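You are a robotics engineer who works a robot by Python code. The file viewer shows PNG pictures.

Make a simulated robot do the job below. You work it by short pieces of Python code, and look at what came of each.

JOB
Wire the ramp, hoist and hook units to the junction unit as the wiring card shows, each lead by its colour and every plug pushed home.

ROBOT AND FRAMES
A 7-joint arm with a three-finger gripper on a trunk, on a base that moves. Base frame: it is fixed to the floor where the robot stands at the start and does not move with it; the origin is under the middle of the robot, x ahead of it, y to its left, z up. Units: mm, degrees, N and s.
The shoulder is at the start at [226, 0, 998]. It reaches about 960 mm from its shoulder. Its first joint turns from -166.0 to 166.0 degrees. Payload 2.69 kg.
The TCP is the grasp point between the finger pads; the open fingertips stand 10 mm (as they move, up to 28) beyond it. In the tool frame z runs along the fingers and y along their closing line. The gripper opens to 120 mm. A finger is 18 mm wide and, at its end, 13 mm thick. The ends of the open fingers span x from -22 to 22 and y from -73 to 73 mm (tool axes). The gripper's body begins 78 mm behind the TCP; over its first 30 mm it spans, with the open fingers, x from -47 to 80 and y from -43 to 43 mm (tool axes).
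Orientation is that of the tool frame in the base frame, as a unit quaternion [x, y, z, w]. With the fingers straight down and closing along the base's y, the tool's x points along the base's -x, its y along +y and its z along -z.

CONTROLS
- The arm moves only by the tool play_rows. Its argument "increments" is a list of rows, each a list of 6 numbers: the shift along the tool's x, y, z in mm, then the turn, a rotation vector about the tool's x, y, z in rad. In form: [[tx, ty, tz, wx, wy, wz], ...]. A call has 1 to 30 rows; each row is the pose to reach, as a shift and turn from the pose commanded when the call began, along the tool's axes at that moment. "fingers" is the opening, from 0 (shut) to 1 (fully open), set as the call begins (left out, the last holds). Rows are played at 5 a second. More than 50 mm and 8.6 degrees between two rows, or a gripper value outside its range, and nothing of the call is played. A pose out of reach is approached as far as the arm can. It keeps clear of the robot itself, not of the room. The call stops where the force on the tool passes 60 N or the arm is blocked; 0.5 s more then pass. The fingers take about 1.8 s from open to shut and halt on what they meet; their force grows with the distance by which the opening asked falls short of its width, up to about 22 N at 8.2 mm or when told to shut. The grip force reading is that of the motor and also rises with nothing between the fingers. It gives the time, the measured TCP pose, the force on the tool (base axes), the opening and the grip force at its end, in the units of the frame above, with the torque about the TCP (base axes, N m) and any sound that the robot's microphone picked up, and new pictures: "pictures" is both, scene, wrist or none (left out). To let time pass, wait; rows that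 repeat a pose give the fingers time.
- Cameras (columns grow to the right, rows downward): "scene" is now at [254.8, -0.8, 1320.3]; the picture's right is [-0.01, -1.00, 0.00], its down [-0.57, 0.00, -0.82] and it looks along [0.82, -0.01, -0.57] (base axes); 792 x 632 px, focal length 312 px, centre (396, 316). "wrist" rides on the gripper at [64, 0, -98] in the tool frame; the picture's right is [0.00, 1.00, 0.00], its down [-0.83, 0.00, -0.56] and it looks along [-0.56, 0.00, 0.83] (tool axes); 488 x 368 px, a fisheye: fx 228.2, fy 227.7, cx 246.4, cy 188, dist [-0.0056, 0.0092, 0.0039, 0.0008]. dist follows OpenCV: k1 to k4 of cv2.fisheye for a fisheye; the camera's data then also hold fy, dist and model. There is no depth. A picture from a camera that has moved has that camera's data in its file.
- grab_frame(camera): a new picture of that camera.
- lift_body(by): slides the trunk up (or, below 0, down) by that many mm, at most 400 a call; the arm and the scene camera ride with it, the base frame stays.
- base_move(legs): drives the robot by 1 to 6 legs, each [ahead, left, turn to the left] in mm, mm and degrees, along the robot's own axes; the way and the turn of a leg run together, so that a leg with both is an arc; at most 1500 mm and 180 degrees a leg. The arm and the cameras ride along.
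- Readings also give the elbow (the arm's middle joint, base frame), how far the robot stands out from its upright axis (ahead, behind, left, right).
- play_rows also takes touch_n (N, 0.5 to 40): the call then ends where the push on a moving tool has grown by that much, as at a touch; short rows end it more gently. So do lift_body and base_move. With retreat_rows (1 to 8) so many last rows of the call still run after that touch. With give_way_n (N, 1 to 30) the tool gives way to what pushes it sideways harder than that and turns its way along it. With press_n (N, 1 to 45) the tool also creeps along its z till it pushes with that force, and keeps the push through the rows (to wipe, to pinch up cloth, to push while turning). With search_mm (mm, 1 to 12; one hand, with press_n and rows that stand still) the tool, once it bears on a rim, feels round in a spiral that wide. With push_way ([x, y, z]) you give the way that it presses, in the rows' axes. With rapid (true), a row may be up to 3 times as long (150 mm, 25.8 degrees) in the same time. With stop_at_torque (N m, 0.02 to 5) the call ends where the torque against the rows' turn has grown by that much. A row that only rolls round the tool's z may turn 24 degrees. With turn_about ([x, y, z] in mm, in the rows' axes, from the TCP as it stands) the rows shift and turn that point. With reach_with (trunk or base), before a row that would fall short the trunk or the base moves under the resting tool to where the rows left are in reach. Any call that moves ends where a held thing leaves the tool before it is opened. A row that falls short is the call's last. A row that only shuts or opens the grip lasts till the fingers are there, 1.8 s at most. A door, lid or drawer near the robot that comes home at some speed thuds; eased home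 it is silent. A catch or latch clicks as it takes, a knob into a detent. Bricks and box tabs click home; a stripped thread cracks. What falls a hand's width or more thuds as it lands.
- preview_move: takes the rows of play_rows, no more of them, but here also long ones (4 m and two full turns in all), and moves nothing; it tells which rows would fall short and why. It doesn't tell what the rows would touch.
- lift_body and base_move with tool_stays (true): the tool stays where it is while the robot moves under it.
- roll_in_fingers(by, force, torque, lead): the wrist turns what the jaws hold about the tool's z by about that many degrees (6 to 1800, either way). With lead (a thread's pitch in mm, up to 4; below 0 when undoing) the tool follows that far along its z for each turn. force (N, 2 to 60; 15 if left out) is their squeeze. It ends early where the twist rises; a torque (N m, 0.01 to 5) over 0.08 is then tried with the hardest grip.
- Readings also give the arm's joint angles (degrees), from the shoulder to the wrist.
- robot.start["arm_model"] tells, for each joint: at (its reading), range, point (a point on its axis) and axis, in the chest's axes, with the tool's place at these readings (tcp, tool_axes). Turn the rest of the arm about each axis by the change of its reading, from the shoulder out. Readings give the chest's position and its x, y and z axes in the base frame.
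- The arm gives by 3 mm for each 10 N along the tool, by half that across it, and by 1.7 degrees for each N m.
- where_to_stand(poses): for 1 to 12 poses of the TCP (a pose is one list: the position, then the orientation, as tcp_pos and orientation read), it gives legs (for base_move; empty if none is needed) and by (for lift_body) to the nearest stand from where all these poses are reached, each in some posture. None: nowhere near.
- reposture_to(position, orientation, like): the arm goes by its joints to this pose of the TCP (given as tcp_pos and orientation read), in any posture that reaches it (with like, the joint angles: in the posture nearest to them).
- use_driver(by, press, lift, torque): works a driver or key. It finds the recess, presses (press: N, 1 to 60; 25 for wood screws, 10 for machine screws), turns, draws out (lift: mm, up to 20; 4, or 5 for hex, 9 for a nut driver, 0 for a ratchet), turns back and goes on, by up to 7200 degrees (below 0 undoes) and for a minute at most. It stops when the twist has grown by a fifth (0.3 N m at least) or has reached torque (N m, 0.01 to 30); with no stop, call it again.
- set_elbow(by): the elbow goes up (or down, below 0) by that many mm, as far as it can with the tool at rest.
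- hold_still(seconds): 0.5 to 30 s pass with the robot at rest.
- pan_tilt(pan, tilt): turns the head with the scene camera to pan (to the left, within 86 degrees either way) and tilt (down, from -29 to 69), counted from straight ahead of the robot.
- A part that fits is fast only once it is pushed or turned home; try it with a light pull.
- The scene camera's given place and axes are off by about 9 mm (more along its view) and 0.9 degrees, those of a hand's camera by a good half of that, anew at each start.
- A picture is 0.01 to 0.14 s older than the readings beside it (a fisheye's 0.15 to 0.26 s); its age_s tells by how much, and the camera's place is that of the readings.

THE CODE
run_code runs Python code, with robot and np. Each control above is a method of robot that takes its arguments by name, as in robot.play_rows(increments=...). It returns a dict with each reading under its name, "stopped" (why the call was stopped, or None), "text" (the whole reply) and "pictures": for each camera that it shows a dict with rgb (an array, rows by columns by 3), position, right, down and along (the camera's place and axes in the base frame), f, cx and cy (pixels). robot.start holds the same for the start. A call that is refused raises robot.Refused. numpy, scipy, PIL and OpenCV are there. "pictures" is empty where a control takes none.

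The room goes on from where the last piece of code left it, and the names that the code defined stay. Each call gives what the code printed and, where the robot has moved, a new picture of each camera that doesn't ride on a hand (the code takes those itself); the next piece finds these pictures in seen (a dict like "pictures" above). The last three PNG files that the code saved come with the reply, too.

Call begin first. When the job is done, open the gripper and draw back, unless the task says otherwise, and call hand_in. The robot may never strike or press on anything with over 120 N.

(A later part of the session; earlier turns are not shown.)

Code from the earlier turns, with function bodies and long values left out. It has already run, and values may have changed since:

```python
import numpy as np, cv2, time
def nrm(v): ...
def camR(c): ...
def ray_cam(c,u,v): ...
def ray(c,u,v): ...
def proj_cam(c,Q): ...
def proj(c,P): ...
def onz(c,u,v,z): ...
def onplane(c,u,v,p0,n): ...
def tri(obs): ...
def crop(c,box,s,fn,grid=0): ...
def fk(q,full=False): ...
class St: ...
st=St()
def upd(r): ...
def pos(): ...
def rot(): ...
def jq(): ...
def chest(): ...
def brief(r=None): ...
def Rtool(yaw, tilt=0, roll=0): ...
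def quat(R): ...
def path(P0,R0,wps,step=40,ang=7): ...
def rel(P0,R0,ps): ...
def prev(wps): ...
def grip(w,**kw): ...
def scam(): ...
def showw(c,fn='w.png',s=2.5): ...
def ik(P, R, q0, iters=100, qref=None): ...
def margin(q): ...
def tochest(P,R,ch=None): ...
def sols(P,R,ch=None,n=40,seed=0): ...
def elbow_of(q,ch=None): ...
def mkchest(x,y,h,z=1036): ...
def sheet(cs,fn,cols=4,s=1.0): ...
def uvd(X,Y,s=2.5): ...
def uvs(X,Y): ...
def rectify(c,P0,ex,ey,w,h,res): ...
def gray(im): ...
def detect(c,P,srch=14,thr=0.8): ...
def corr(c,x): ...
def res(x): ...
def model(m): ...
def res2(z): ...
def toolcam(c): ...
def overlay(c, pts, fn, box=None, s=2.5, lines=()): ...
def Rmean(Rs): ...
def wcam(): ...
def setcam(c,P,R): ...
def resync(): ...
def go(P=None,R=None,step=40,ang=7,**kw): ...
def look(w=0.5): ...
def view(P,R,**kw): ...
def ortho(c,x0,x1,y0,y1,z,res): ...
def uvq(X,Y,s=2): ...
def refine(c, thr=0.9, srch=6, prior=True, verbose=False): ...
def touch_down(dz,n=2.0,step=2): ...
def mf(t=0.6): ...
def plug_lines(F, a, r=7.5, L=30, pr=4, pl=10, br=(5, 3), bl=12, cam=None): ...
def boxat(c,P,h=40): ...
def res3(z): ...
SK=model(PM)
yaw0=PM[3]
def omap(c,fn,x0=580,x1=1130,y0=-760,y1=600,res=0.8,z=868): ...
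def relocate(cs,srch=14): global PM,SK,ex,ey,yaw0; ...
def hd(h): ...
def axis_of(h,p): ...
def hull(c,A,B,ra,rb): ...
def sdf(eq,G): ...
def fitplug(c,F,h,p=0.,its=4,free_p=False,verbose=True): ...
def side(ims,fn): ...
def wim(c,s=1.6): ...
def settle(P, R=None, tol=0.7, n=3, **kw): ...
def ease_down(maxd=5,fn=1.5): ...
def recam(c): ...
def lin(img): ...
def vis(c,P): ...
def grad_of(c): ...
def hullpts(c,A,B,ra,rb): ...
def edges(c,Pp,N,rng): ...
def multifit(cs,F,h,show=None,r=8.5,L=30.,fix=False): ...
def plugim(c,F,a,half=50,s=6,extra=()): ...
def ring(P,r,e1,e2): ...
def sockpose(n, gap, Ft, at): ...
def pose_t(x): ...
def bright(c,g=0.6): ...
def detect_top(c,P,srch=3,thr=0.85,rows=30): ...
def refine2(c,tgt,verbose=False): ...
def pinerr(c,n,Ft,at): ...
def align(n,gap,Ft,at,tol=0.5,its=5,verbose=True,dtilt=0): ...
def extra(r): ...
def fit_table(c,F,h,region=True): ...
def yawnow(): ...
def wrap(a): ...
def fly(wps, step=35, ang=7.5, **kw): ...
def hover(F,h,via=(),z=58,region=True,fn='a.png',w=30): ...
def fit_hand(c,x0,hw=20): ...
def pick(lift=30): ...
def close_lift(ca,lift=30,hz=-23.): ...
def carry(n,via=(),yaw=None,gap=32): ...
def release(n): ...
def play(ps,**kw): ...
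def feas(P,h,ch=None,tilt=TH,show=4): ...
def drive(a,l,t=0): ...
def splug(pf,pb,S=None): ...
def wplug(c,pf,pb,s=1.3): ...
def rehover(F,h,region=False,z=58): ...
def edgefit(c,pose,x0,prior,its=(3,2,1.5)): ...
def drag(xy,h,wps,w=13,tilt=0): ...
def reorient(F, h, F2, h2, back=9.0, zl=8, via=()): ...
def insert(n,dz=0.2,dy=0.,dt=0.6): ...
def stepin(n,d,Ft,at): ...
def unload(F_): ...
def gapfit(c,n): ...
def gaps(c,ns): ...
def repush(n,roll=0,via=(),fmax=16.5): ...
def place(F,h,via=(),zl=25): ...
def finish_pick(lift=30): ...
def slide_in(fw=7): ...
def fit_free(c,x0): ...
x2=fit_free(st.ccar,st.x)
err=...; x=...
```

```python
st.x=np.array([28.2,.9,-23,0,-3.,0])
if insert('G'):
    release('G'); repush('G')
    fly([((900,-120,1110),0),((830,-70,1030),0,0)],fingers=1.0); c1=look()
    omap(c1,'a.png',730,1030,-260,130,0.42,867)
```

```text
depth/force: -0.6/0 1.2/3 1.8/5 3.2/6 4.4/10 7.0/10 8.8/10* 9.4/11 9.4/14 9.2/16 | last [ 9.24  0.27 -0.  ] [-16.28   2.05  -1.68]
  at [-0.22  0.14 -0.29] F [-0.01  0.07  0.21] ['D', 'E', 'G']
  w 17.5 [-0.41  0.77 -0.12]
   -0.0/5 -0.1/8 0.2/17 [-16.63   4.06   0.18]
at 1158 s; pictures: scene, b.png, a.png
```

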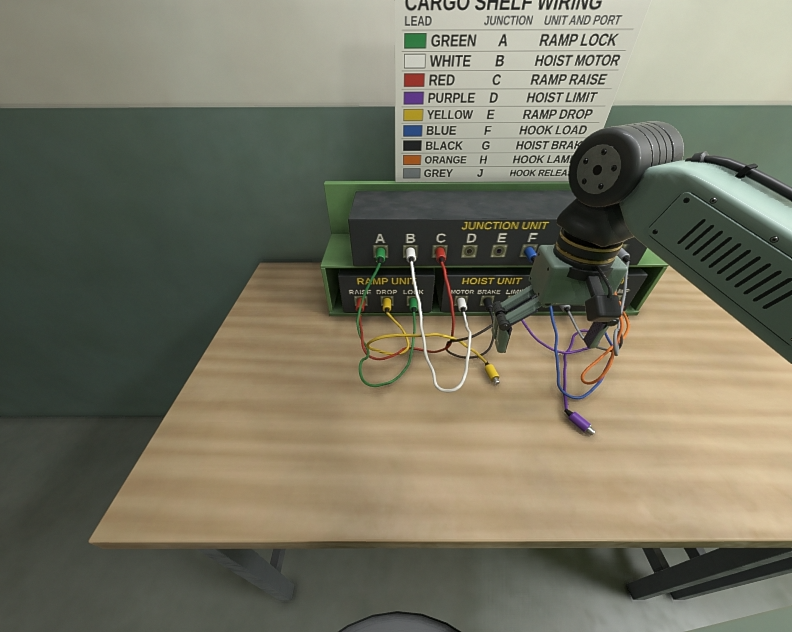

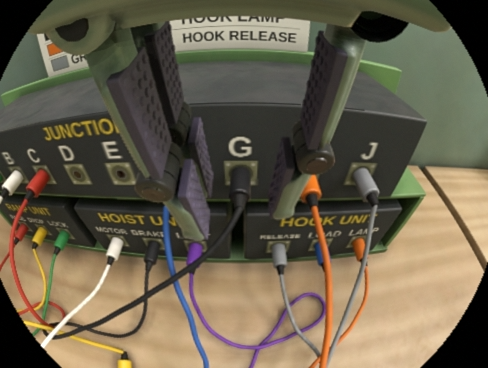

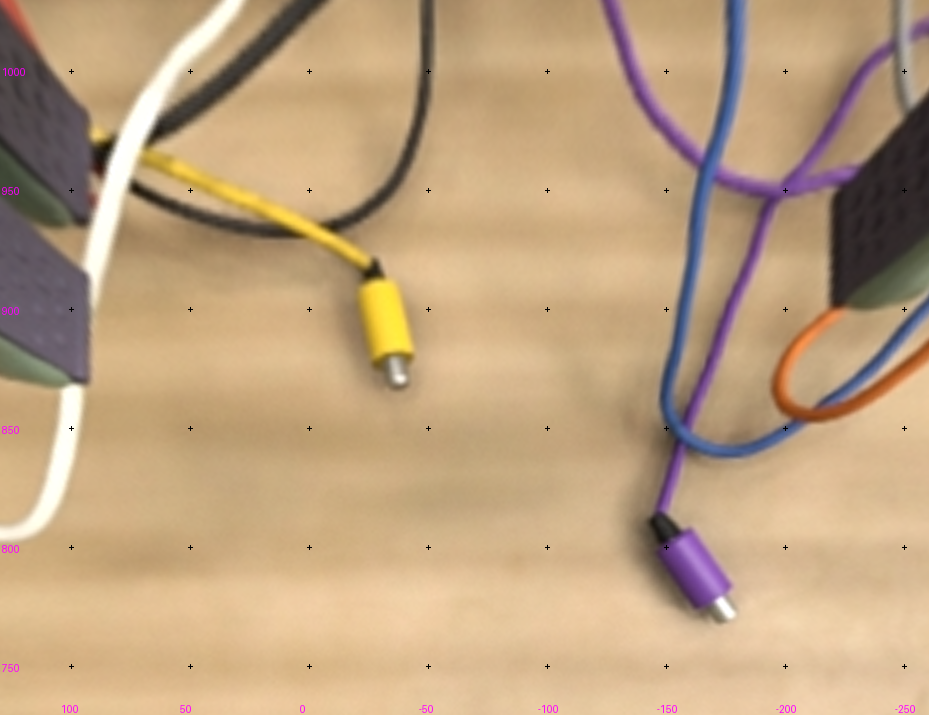

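```python
fly([((865,-38,965),10,0)],fingers=30/120); c=look(); Fy,hy,err=fit_table(c,(882,-35),190,True)
side([wim(c,1.2),plugim(bright(c,.8),Fy,hd(hy),44,5)],'a.png')
print(multifit([c1,c],Fy,hy,r=8.8,L=29,fix=True))
```

```text
plug [877.51 -35.34 869.  ] h 191.6 dil -0.12 err 0.19
[878.92 -35.07 865.44 191.36   8.8   29.  ] 0.34385821604502714
[878.92 -35.07 865.44 191.36   8.8   29.  ]
at 1159 s; pictures: scene, a.png
```

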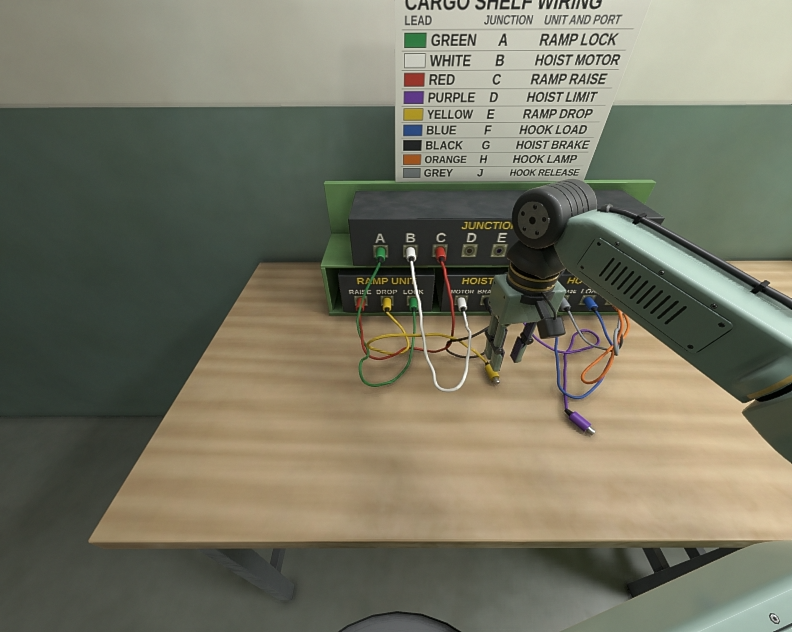

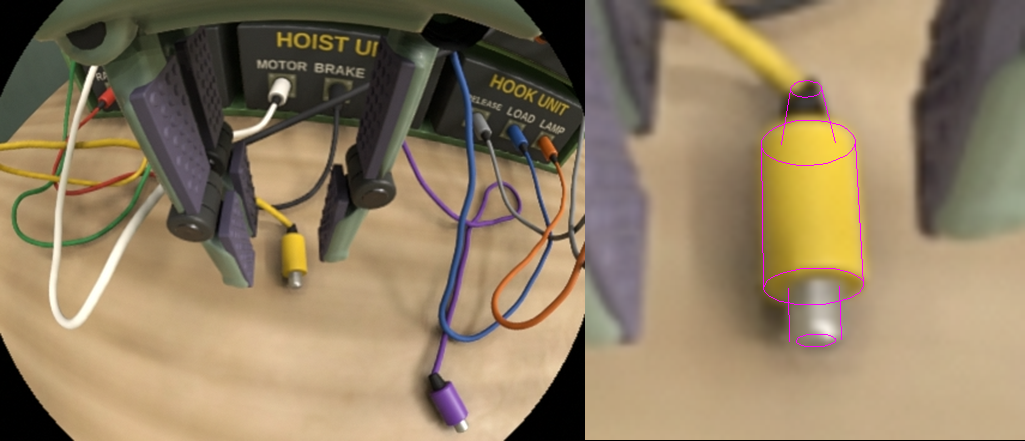

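```python
hg=hy-180; Pg=Fy+11*hd(hg)
settle(Pg+[0,0,30],Rtool(hg,0),n=1,step=12); st.yaw=hg
go(st.cmd[0]-[0,0,8],step=2.5); print(mf()); grip(21); grip(0); print(st.r['grip_width'])
if 16<st.r['grip_width']<20:
    z=st.cmd[0][2]; F2=np.array([805,-82,0.]); h2=-125; P2=F2+11*hd(h2+180)
    fly([(st.cmd[0]+[0,0,8],hg,0),((P2[0]-8,P2[1]-12,z+8),h2+180,0),((P2[0],P2[1],z+6),h2+180,0),((P2[0],P2[1],z+.5),h2+180,0)],step=10,ang=5); print(mf())
    grip(30); go(st.cmd[0]+[0,0,60],step=15)
    hover(F2,h2,via=[((800,-60,1010),0,5),((800,-60,1010),-100,10)])
```

```text
[0.2  0.04 0.17]
18.2
[0.14 0.28 0.28]
  plug [807.38 -76.6  869.  ] h -151.0 dil 0.23 err 0.20
  q [ 84.3 110.7 -84.  115.8 106.4 -99.4 159.6] elb [537.0, -191.2, 1167.5]
at 1178 s; pictures: scene, a.png
```

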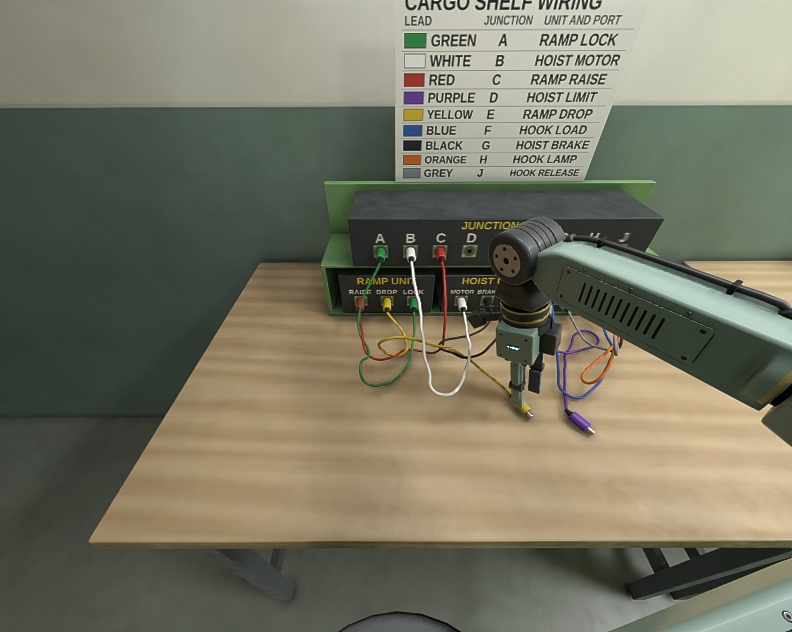

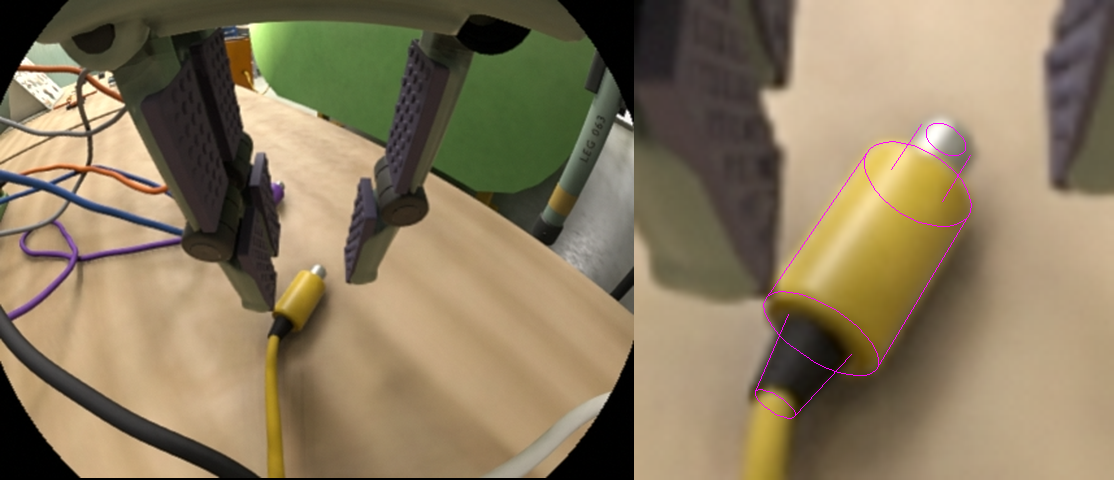

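```python
Fy=st.F.copy(); st.yaw=-125
fly([((810,-60,1040),-110),((800,-30,1060),0)])
drive(-5,-230)
hover(Fy,209,via=[((790,-70,1040),100),((810,-70,1020),200)])
```

```text
[239.6, -106.9, 2.5] None [-616.0, -3.0]
  plug [806.75 -77.91 869.  ] h 210.3 dil 0.14 err 0.23
  q [  54.7  103.7  -79.7  115.8  115.2 -104.3 -142.3] elb [704.7, -346.2, 1127.7]
at 1193 s; pictures: scene, a.png
```

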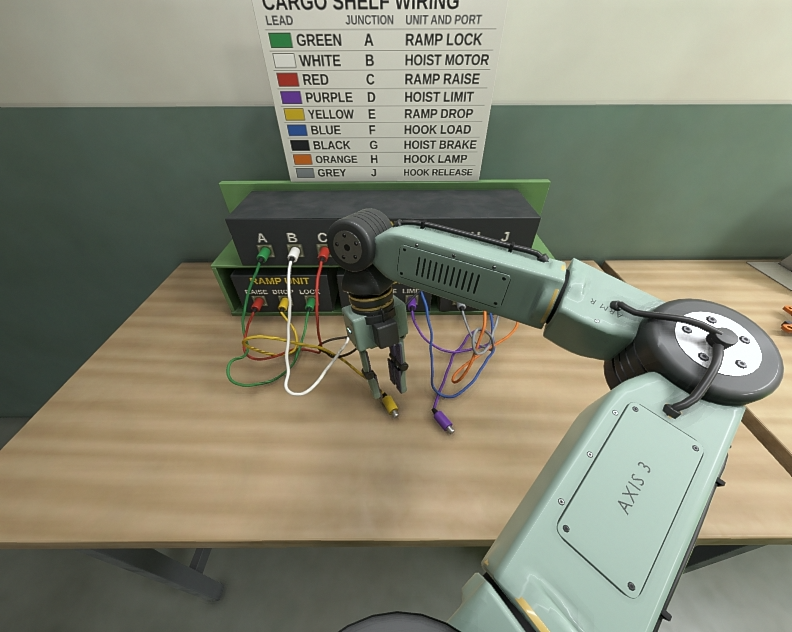

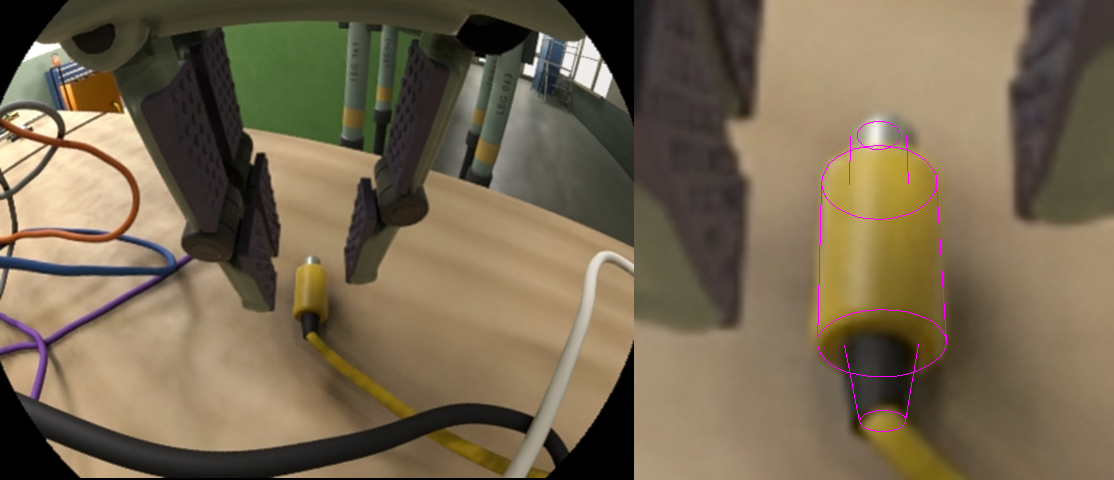

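```python
if pick():
    fly([((830,-55,990),208),((860,-30,1075),200)],step=15,ang=5); print(mf())
    fly([((860,-30,1080),100),((880,-40,1080),10)],step=15,ang=6); print(mf())
    print(carry('E')); x2=fit_free(st.ccar,st.x)
```

```text
plug [807.2  -78.75 869.  ] h 211.0 dil -0.11 err 0.28
  contact [-0.5  -0.45  1.68] z 893.4
  before [ 28.09  -0.72 -23.    -1.63  -0.    -0.04]
  width 17.5 17.5 F [-0.42, 0.1, 0.05]
  in hand [ 27.85   0.92 -23.     0.2   -0.    -0.12] err 0.28
[ 0.32  0.26 -0.38]
[-0.02  0.09 -0.26]
  F [-0.1, 0.17, -0.9] w 17.5 q [ 48.5 112.9 -74.3  91.1 103.2 -94.7  48. ] elb [718.8, -304.2, 1187.8]
  in hand [ 27.93   0.83 -23.    -0.38  -0.    -0.05] err 0.25
True
  free [ 27.94   0.8  -23.    -0.65  -0.    -0.06] 0.23
at 1216 s; pictures: scene, a.png, b.png
```

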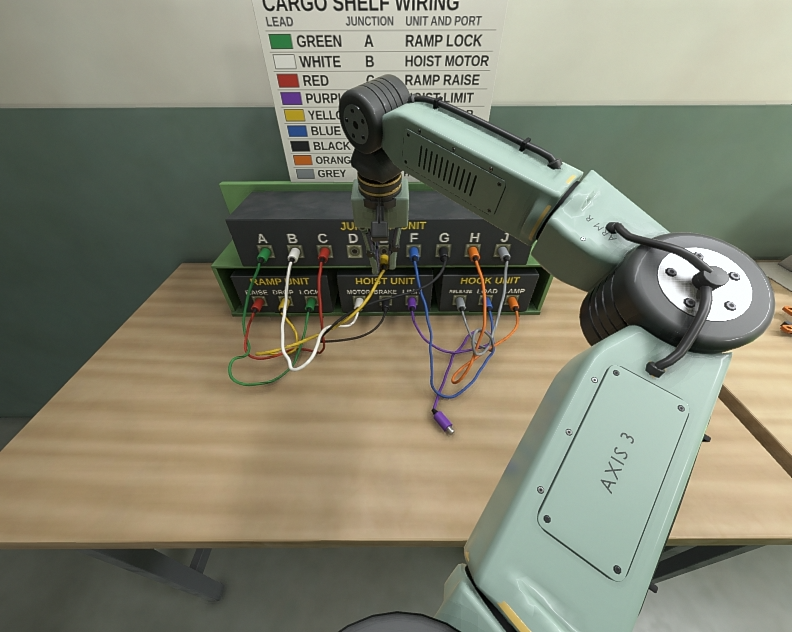

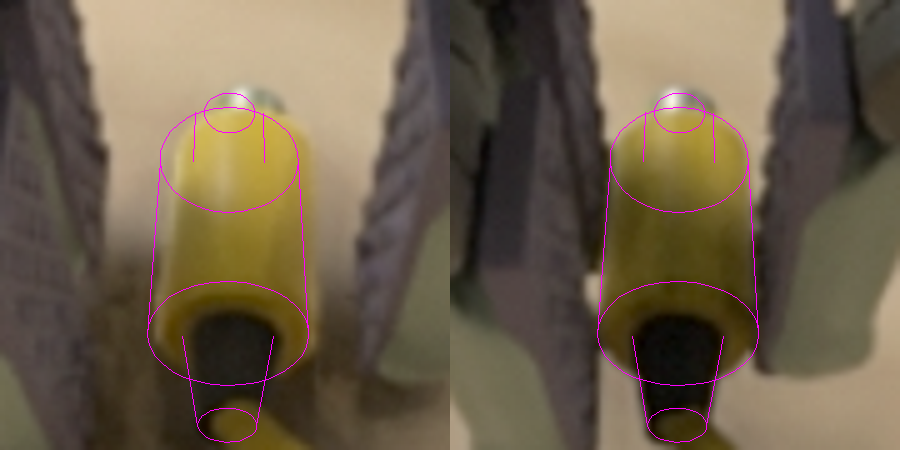

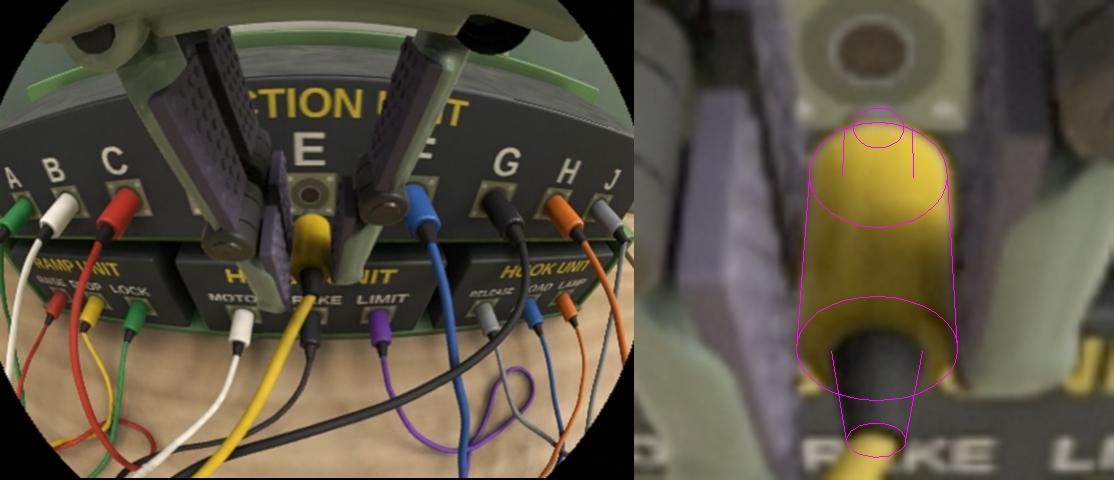

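```python
st.x[0]=28.0
if insert('E'):
    release('E'); repush('E')
    hover((778,-169),212,via=[((880,-60,1100),10),((770,-150,1060),100),((785,-160,1020),205)])
```

```text
depth/force: -0.7/1 1.0/4 2.9/6 3.8/9 4.6/12 8.2/10* 8.6/11 9.3/13 9.0/17 | last [9.04 0.43 0.88] [-16.66   1.12   0.71]
  at [-0.77 -0.34  0.77] F [0.01 0.06 0.25] []
  w 17.7 [-0.13  0.99 -0.06]
   0.0/3 0.5/8 0.8/14 0.7/19 [-19.16  -0.91  -0.21]
  plug [ 780.21 -170.12  869.  ] h 214.2 dil -0.39 err 0.16
  q [  70.7  104.6  -78.1  122.   114.3 -104.7 -155.1] elb [622.4, -400.5, 1136.0]
at 1257 s; pictures: scene, b.png, a.png
```

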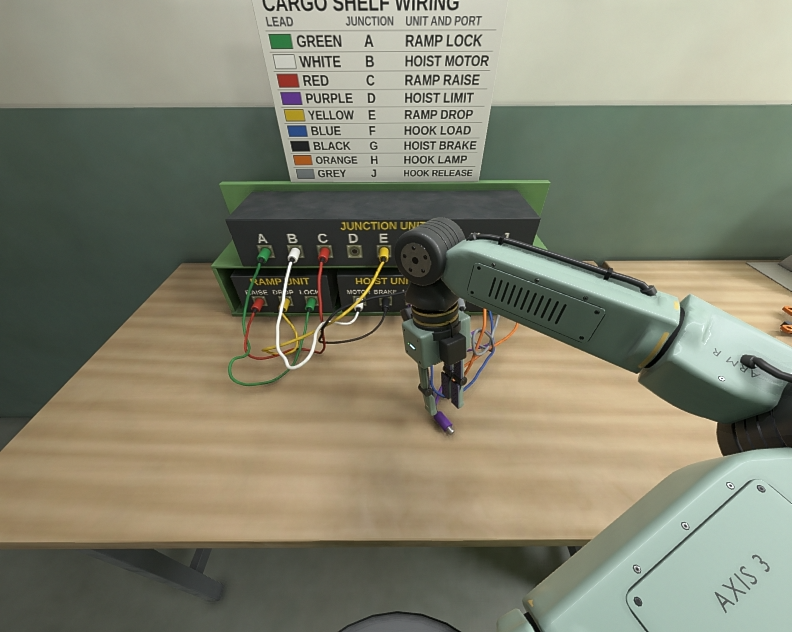

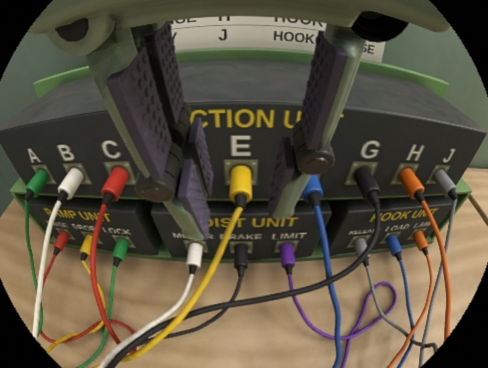

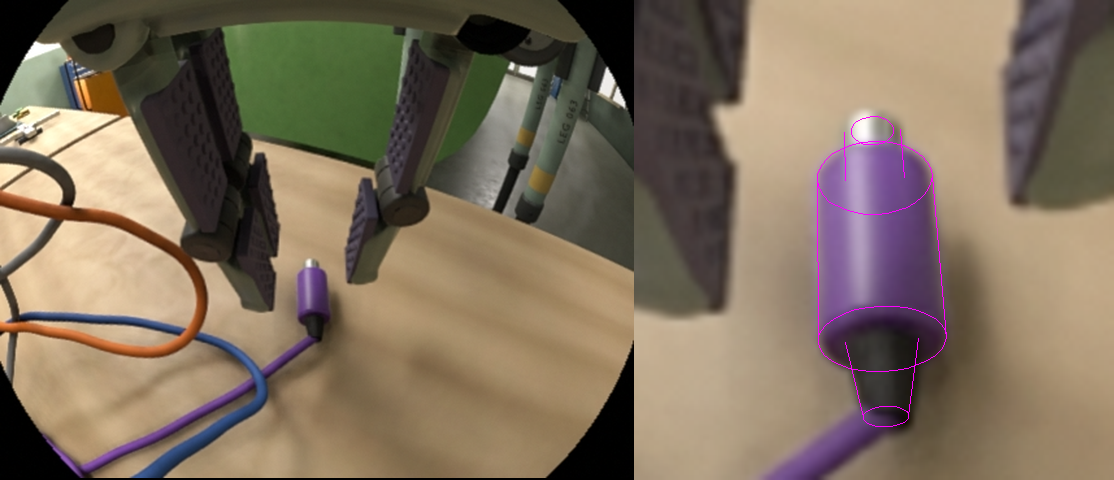

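```python
grip(27)
if pick():
    fly([((810,-120,980),205),((830,-60,1060),160)],step=15,ang=5); print(mf())
    fly([((850,10,1085),70),((900,30,1085),10)],step=15,ang=6); print(mf())
    print(carry('D')); x2=fit_free(st.ccar,st.x)
```

```text
plug [ 779.71 -170.11  869.  ] h 216.1 dil -0.29 err 0.18
  contact [0.49 0.4  1.92] z 893.4
  before [ 28.92  -0.59 -23.    -3.17  -0.    -0.34]
  width 17.6 17.6 F [0.14, 0.28, -0.32]
  in hand [ 28.65   0.97 -23.     0.3   -0.    -0.24] err 0.26
[ 0.46  0.4  -0.03]
[ 0.18  0.29 -0.62]
  F [-0.04, -0.47, 0.0] w 17.6 q [ 40.5 112.1 -73.8  89.6 101.2 -97.   54.1] elb [744.2, -269.2, 1185.8]
  in hand [ 28.73   0.94 -23.     0.03  -0.    -0.04] err 0.27
True
  free [ 28.65   0.95 -23.    -0.03  -0.    -0.09] 0.26
at 1280 s; pictures: scene, a.png, b.png
```

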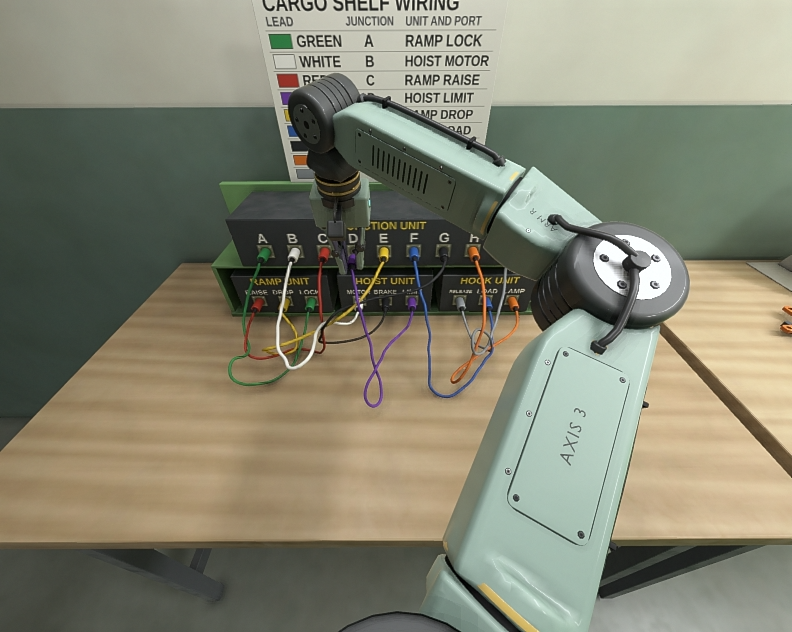

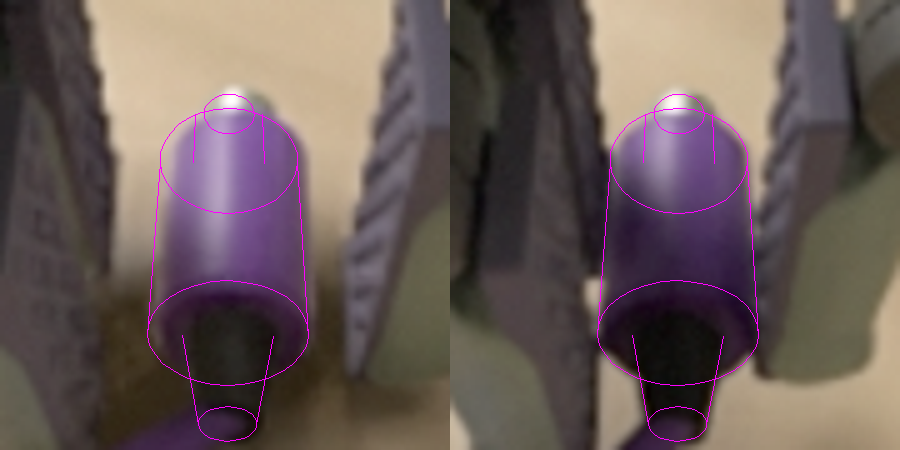

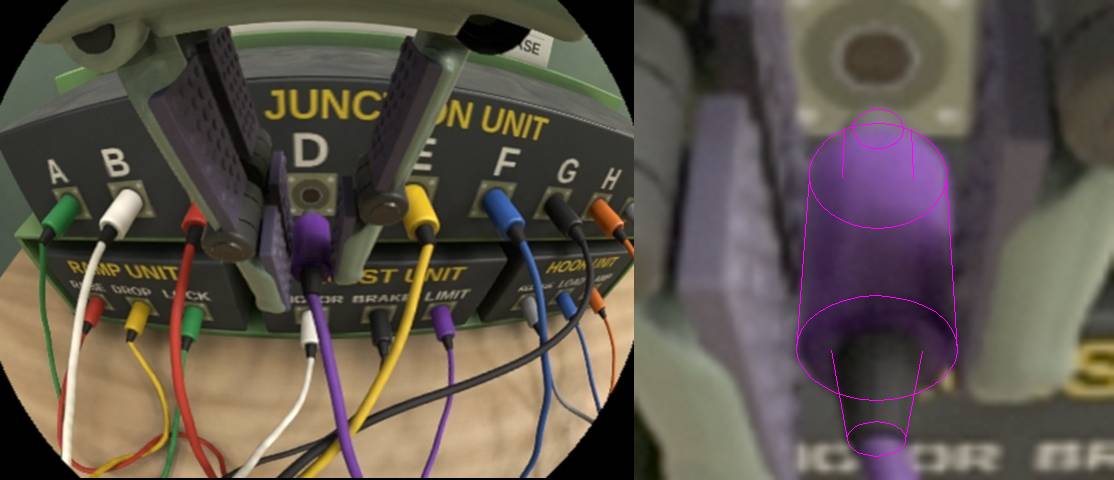

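```python
if insert('D'):
    release('D')
    for n in ('D','B','A','F'):
        print(n); repush(n,via=[((st.cmd[0][0]-10,SK[n][1],1105),Rtool(yaw0,14))],fmax=15.5)
```

```text
depth/force: -1.5/0 1.2/4 3.1/5 3.7/8 4.2/11 6.9/10 8.9/12* 8.9/14 9.0/17 | last [8.97 0.5  0.78] [-17.26  -1.96  -0.01]
D
  at [ 0.22 -0.15  2.28] F [ 0.51 -0.49 -0.13] []
  w 17.6 [0.04 1.26 0.14]
   -1.1/5 -1.1/9 -0.6/14 -0.2/20 [-19.9   -1.62   0.28]
B
  at [0.77 0.65 0.18] F [0.03 0.02 0.25] []
  w 17.5 [ 0.   -0.27  0.09]
   0.4/5 1.3/11 1.3/13 1.0/16 [-15.64  -2.95  -0.09]
A
  at [0.32 0.48 0.39] F [-0.33 -0.11  0.22] []
  w 17.4 [0.14 1.65 0.49]
   0.1/2 0.1/8 0.1/12 0.3/14 0.3/20 [-20.01  -1.76   0.08]
F
  at [-0.68 -0.54 -1.27] F [-0.25  0.29 -0.35] []
  w 17.7 [-0.43 -0.71 -0.28]
   0.5/5 0.5/11 1.2/14 0.7/17 [-17.19   0.33   0.18]
at 1368 s; pictures: scene, b.png
```

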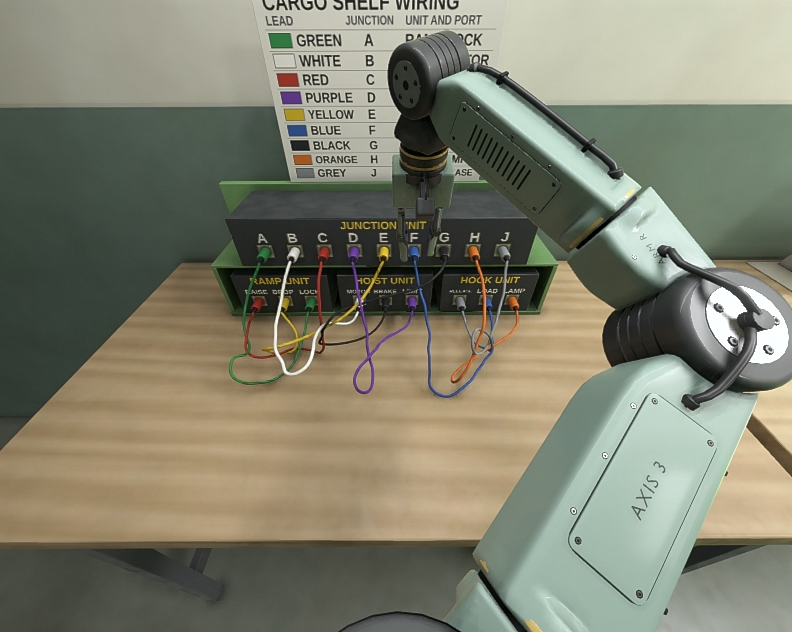

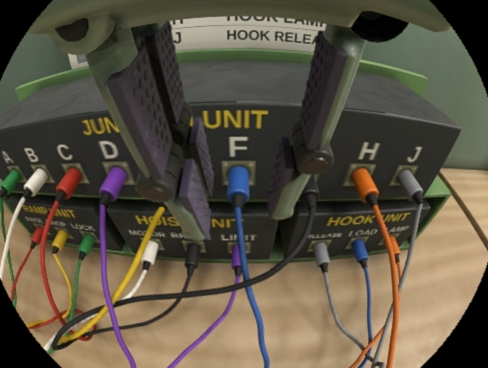

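```python
fly([((940,-110,1115),0)]); ims=[]
fly([((930,230,1105),-35,20)],fingers=1.0); c=look(); ims.append(c)
fly([((930,20,1105),-35,20)]); c=look(); ims.append(c)
fly([((940,-150,1105),35,20)]); c=look(); ims.append(c)
fly([((940,-330,1105),35,20)]); c=look(); ims.append(c)
sheet([bright(c,.85) for c in ims],'a.png',2,1.9)
fly([((760,-380,1130),10,25)]); upd(robot.hold_still(seconds=5)); brief()
crop(scam(),(205,175,565,415),4,'b.png')
```

```text
t=1385.5 pos=[759.5, -379.4, 1135.4] F=[-0.2, -0.1, 0.1] w=119.8 gf=0.0 q=[111.2, 101.0, -47.5, 108.6, 116.9, -99.7, 2.7] elb=[376.0, -430.9, 1131.5] | mean force: [0.01, 0.1, -0.01]
at 1385 s; pictures: scene, a.png, b.png
```

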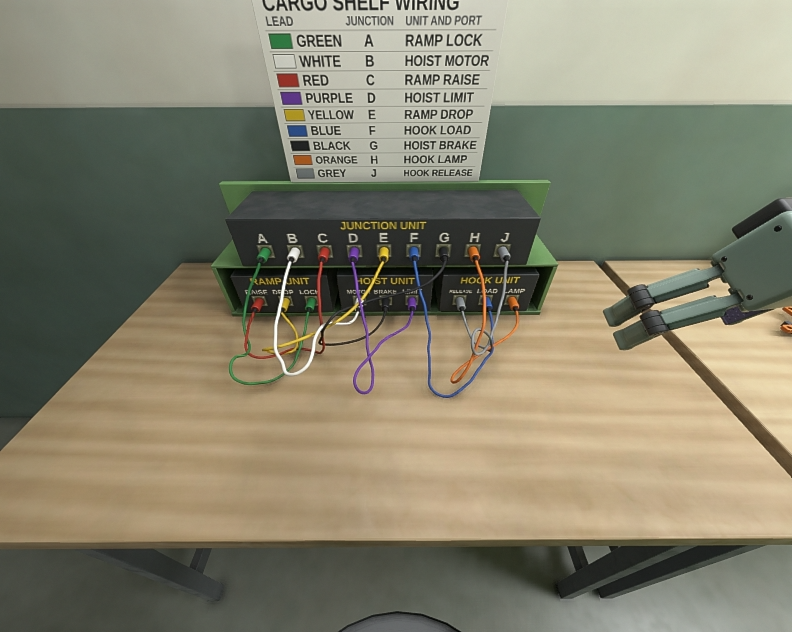

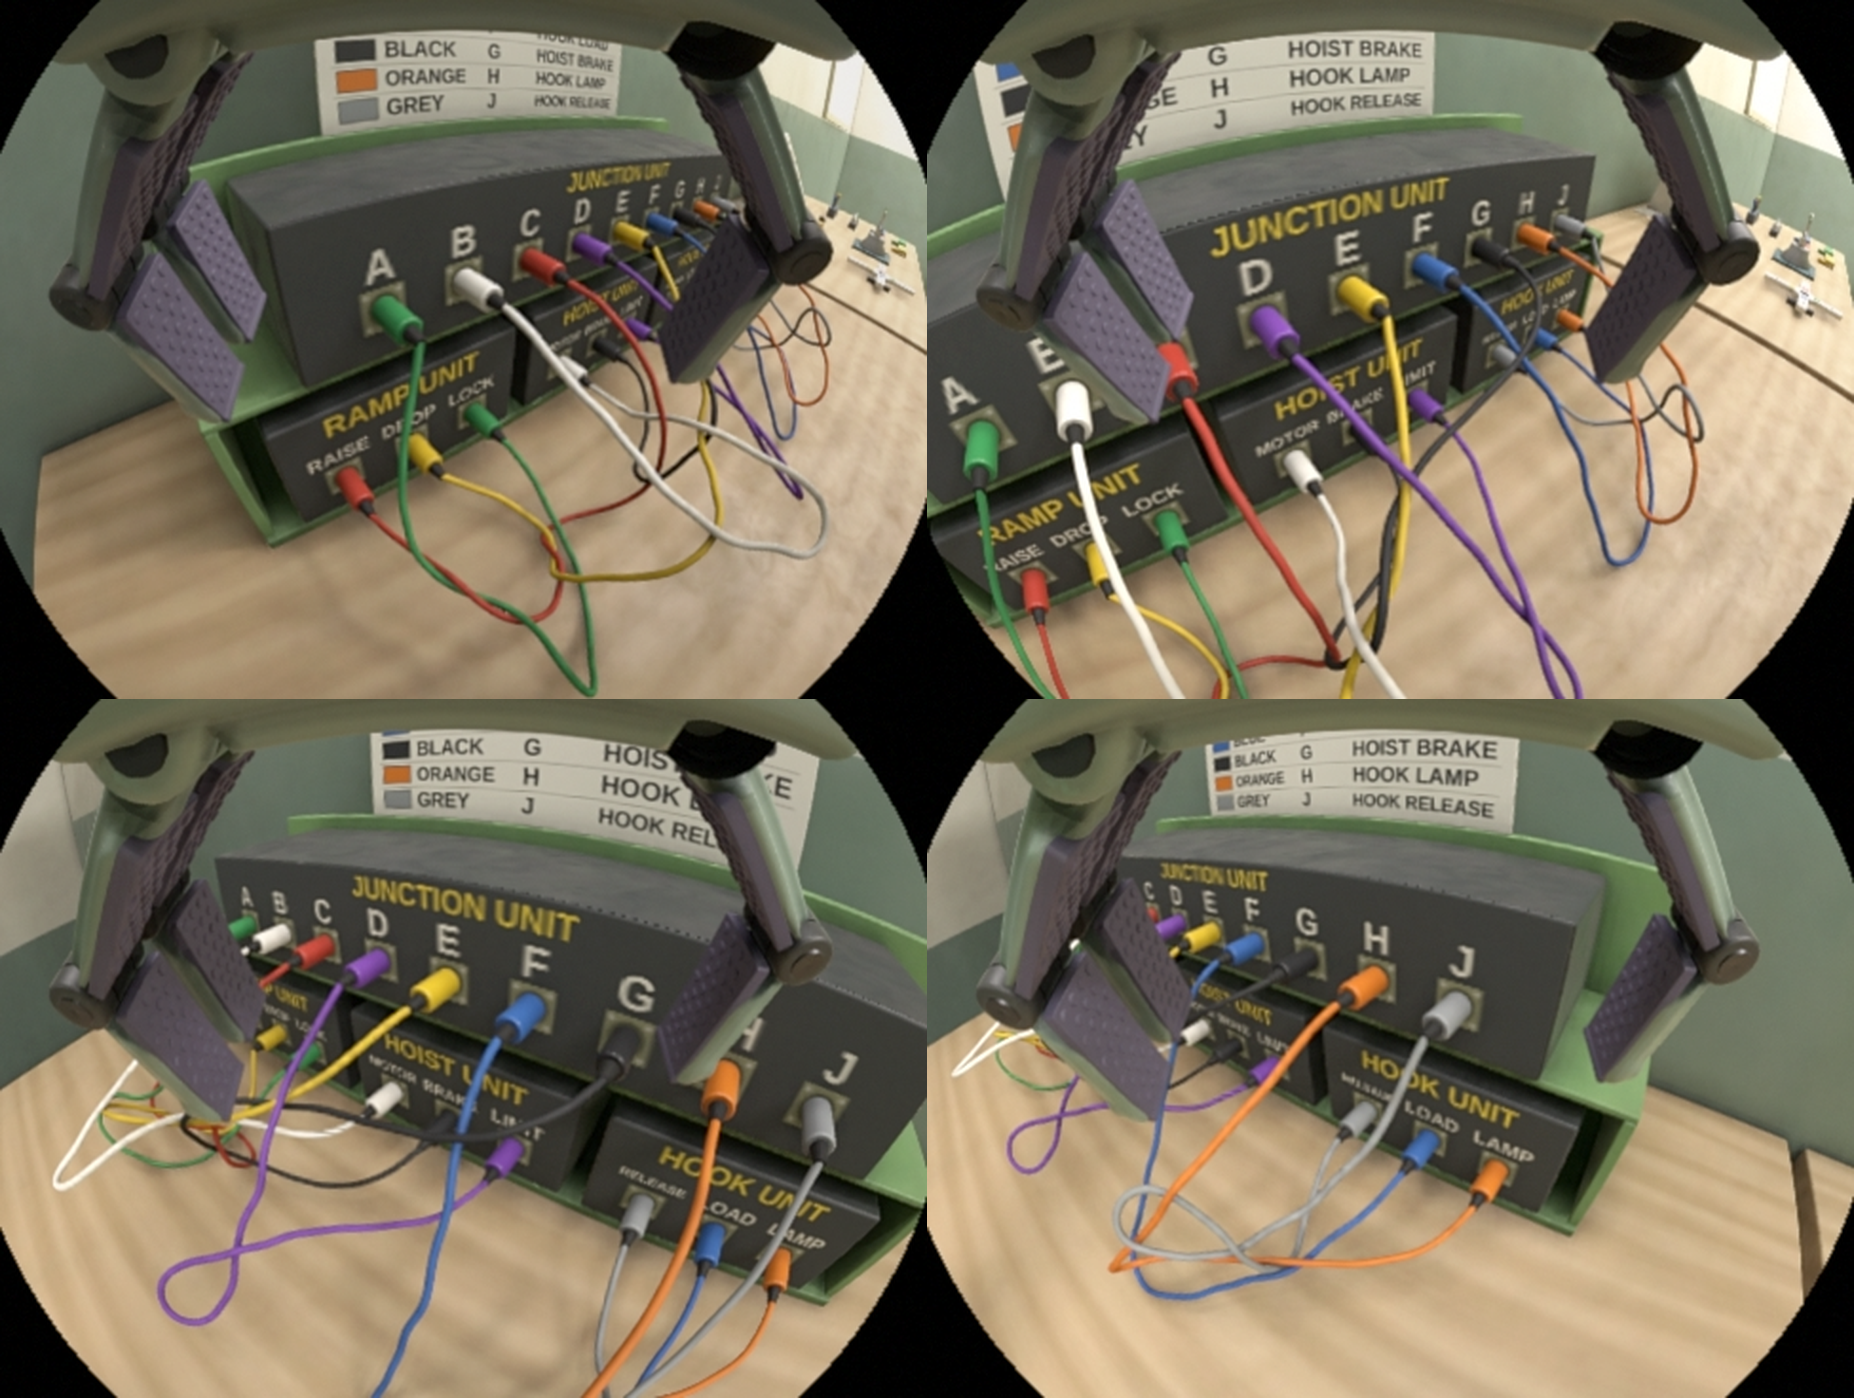

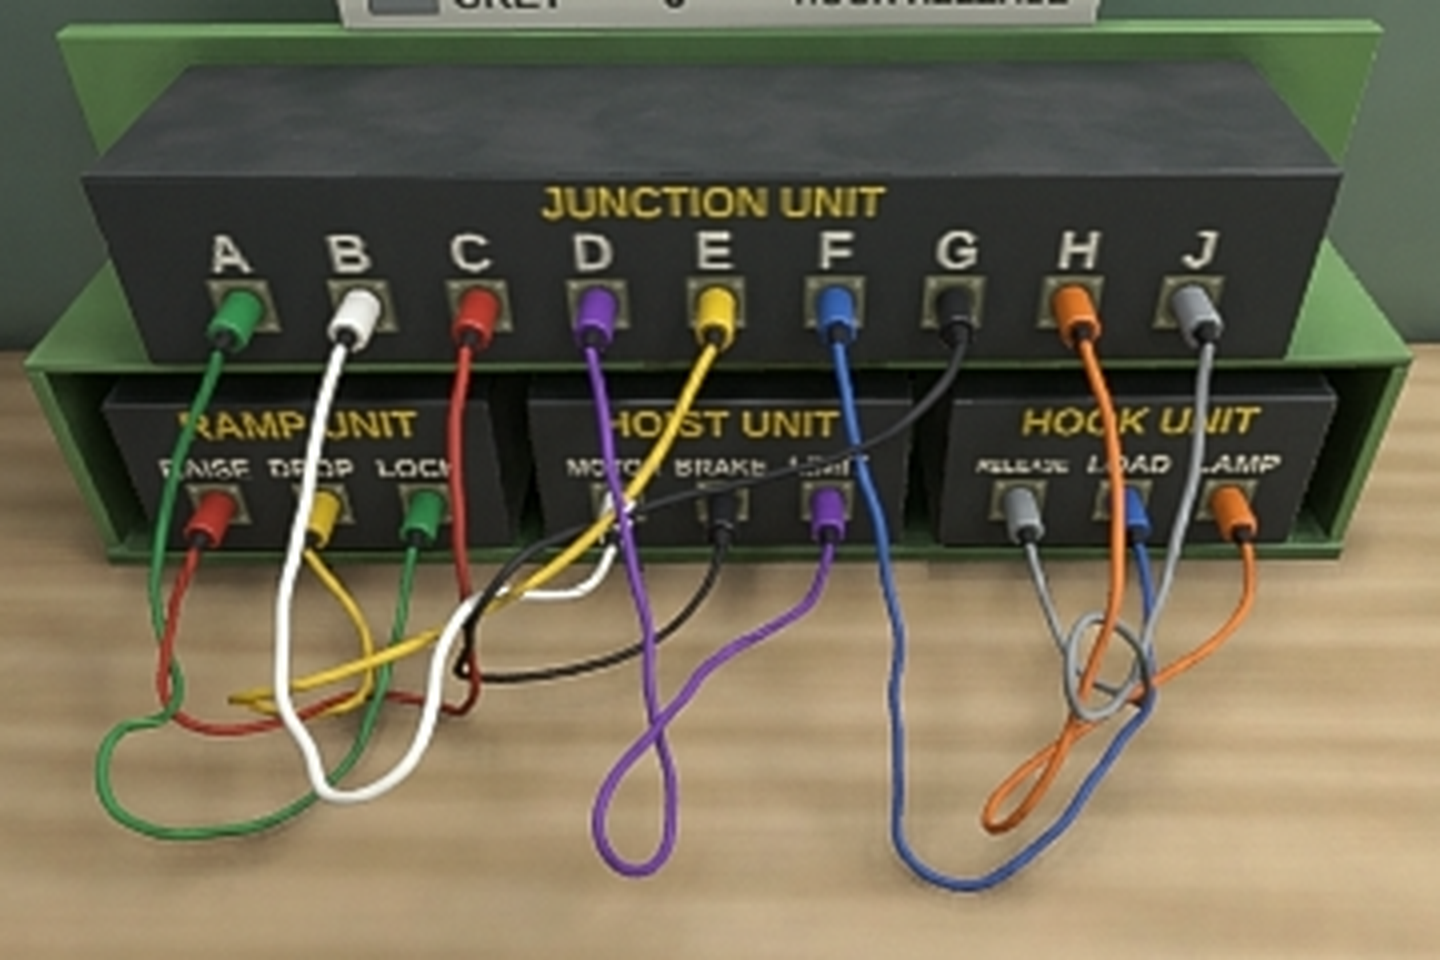

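Request:
hand_in()

```text
Handed in.
```

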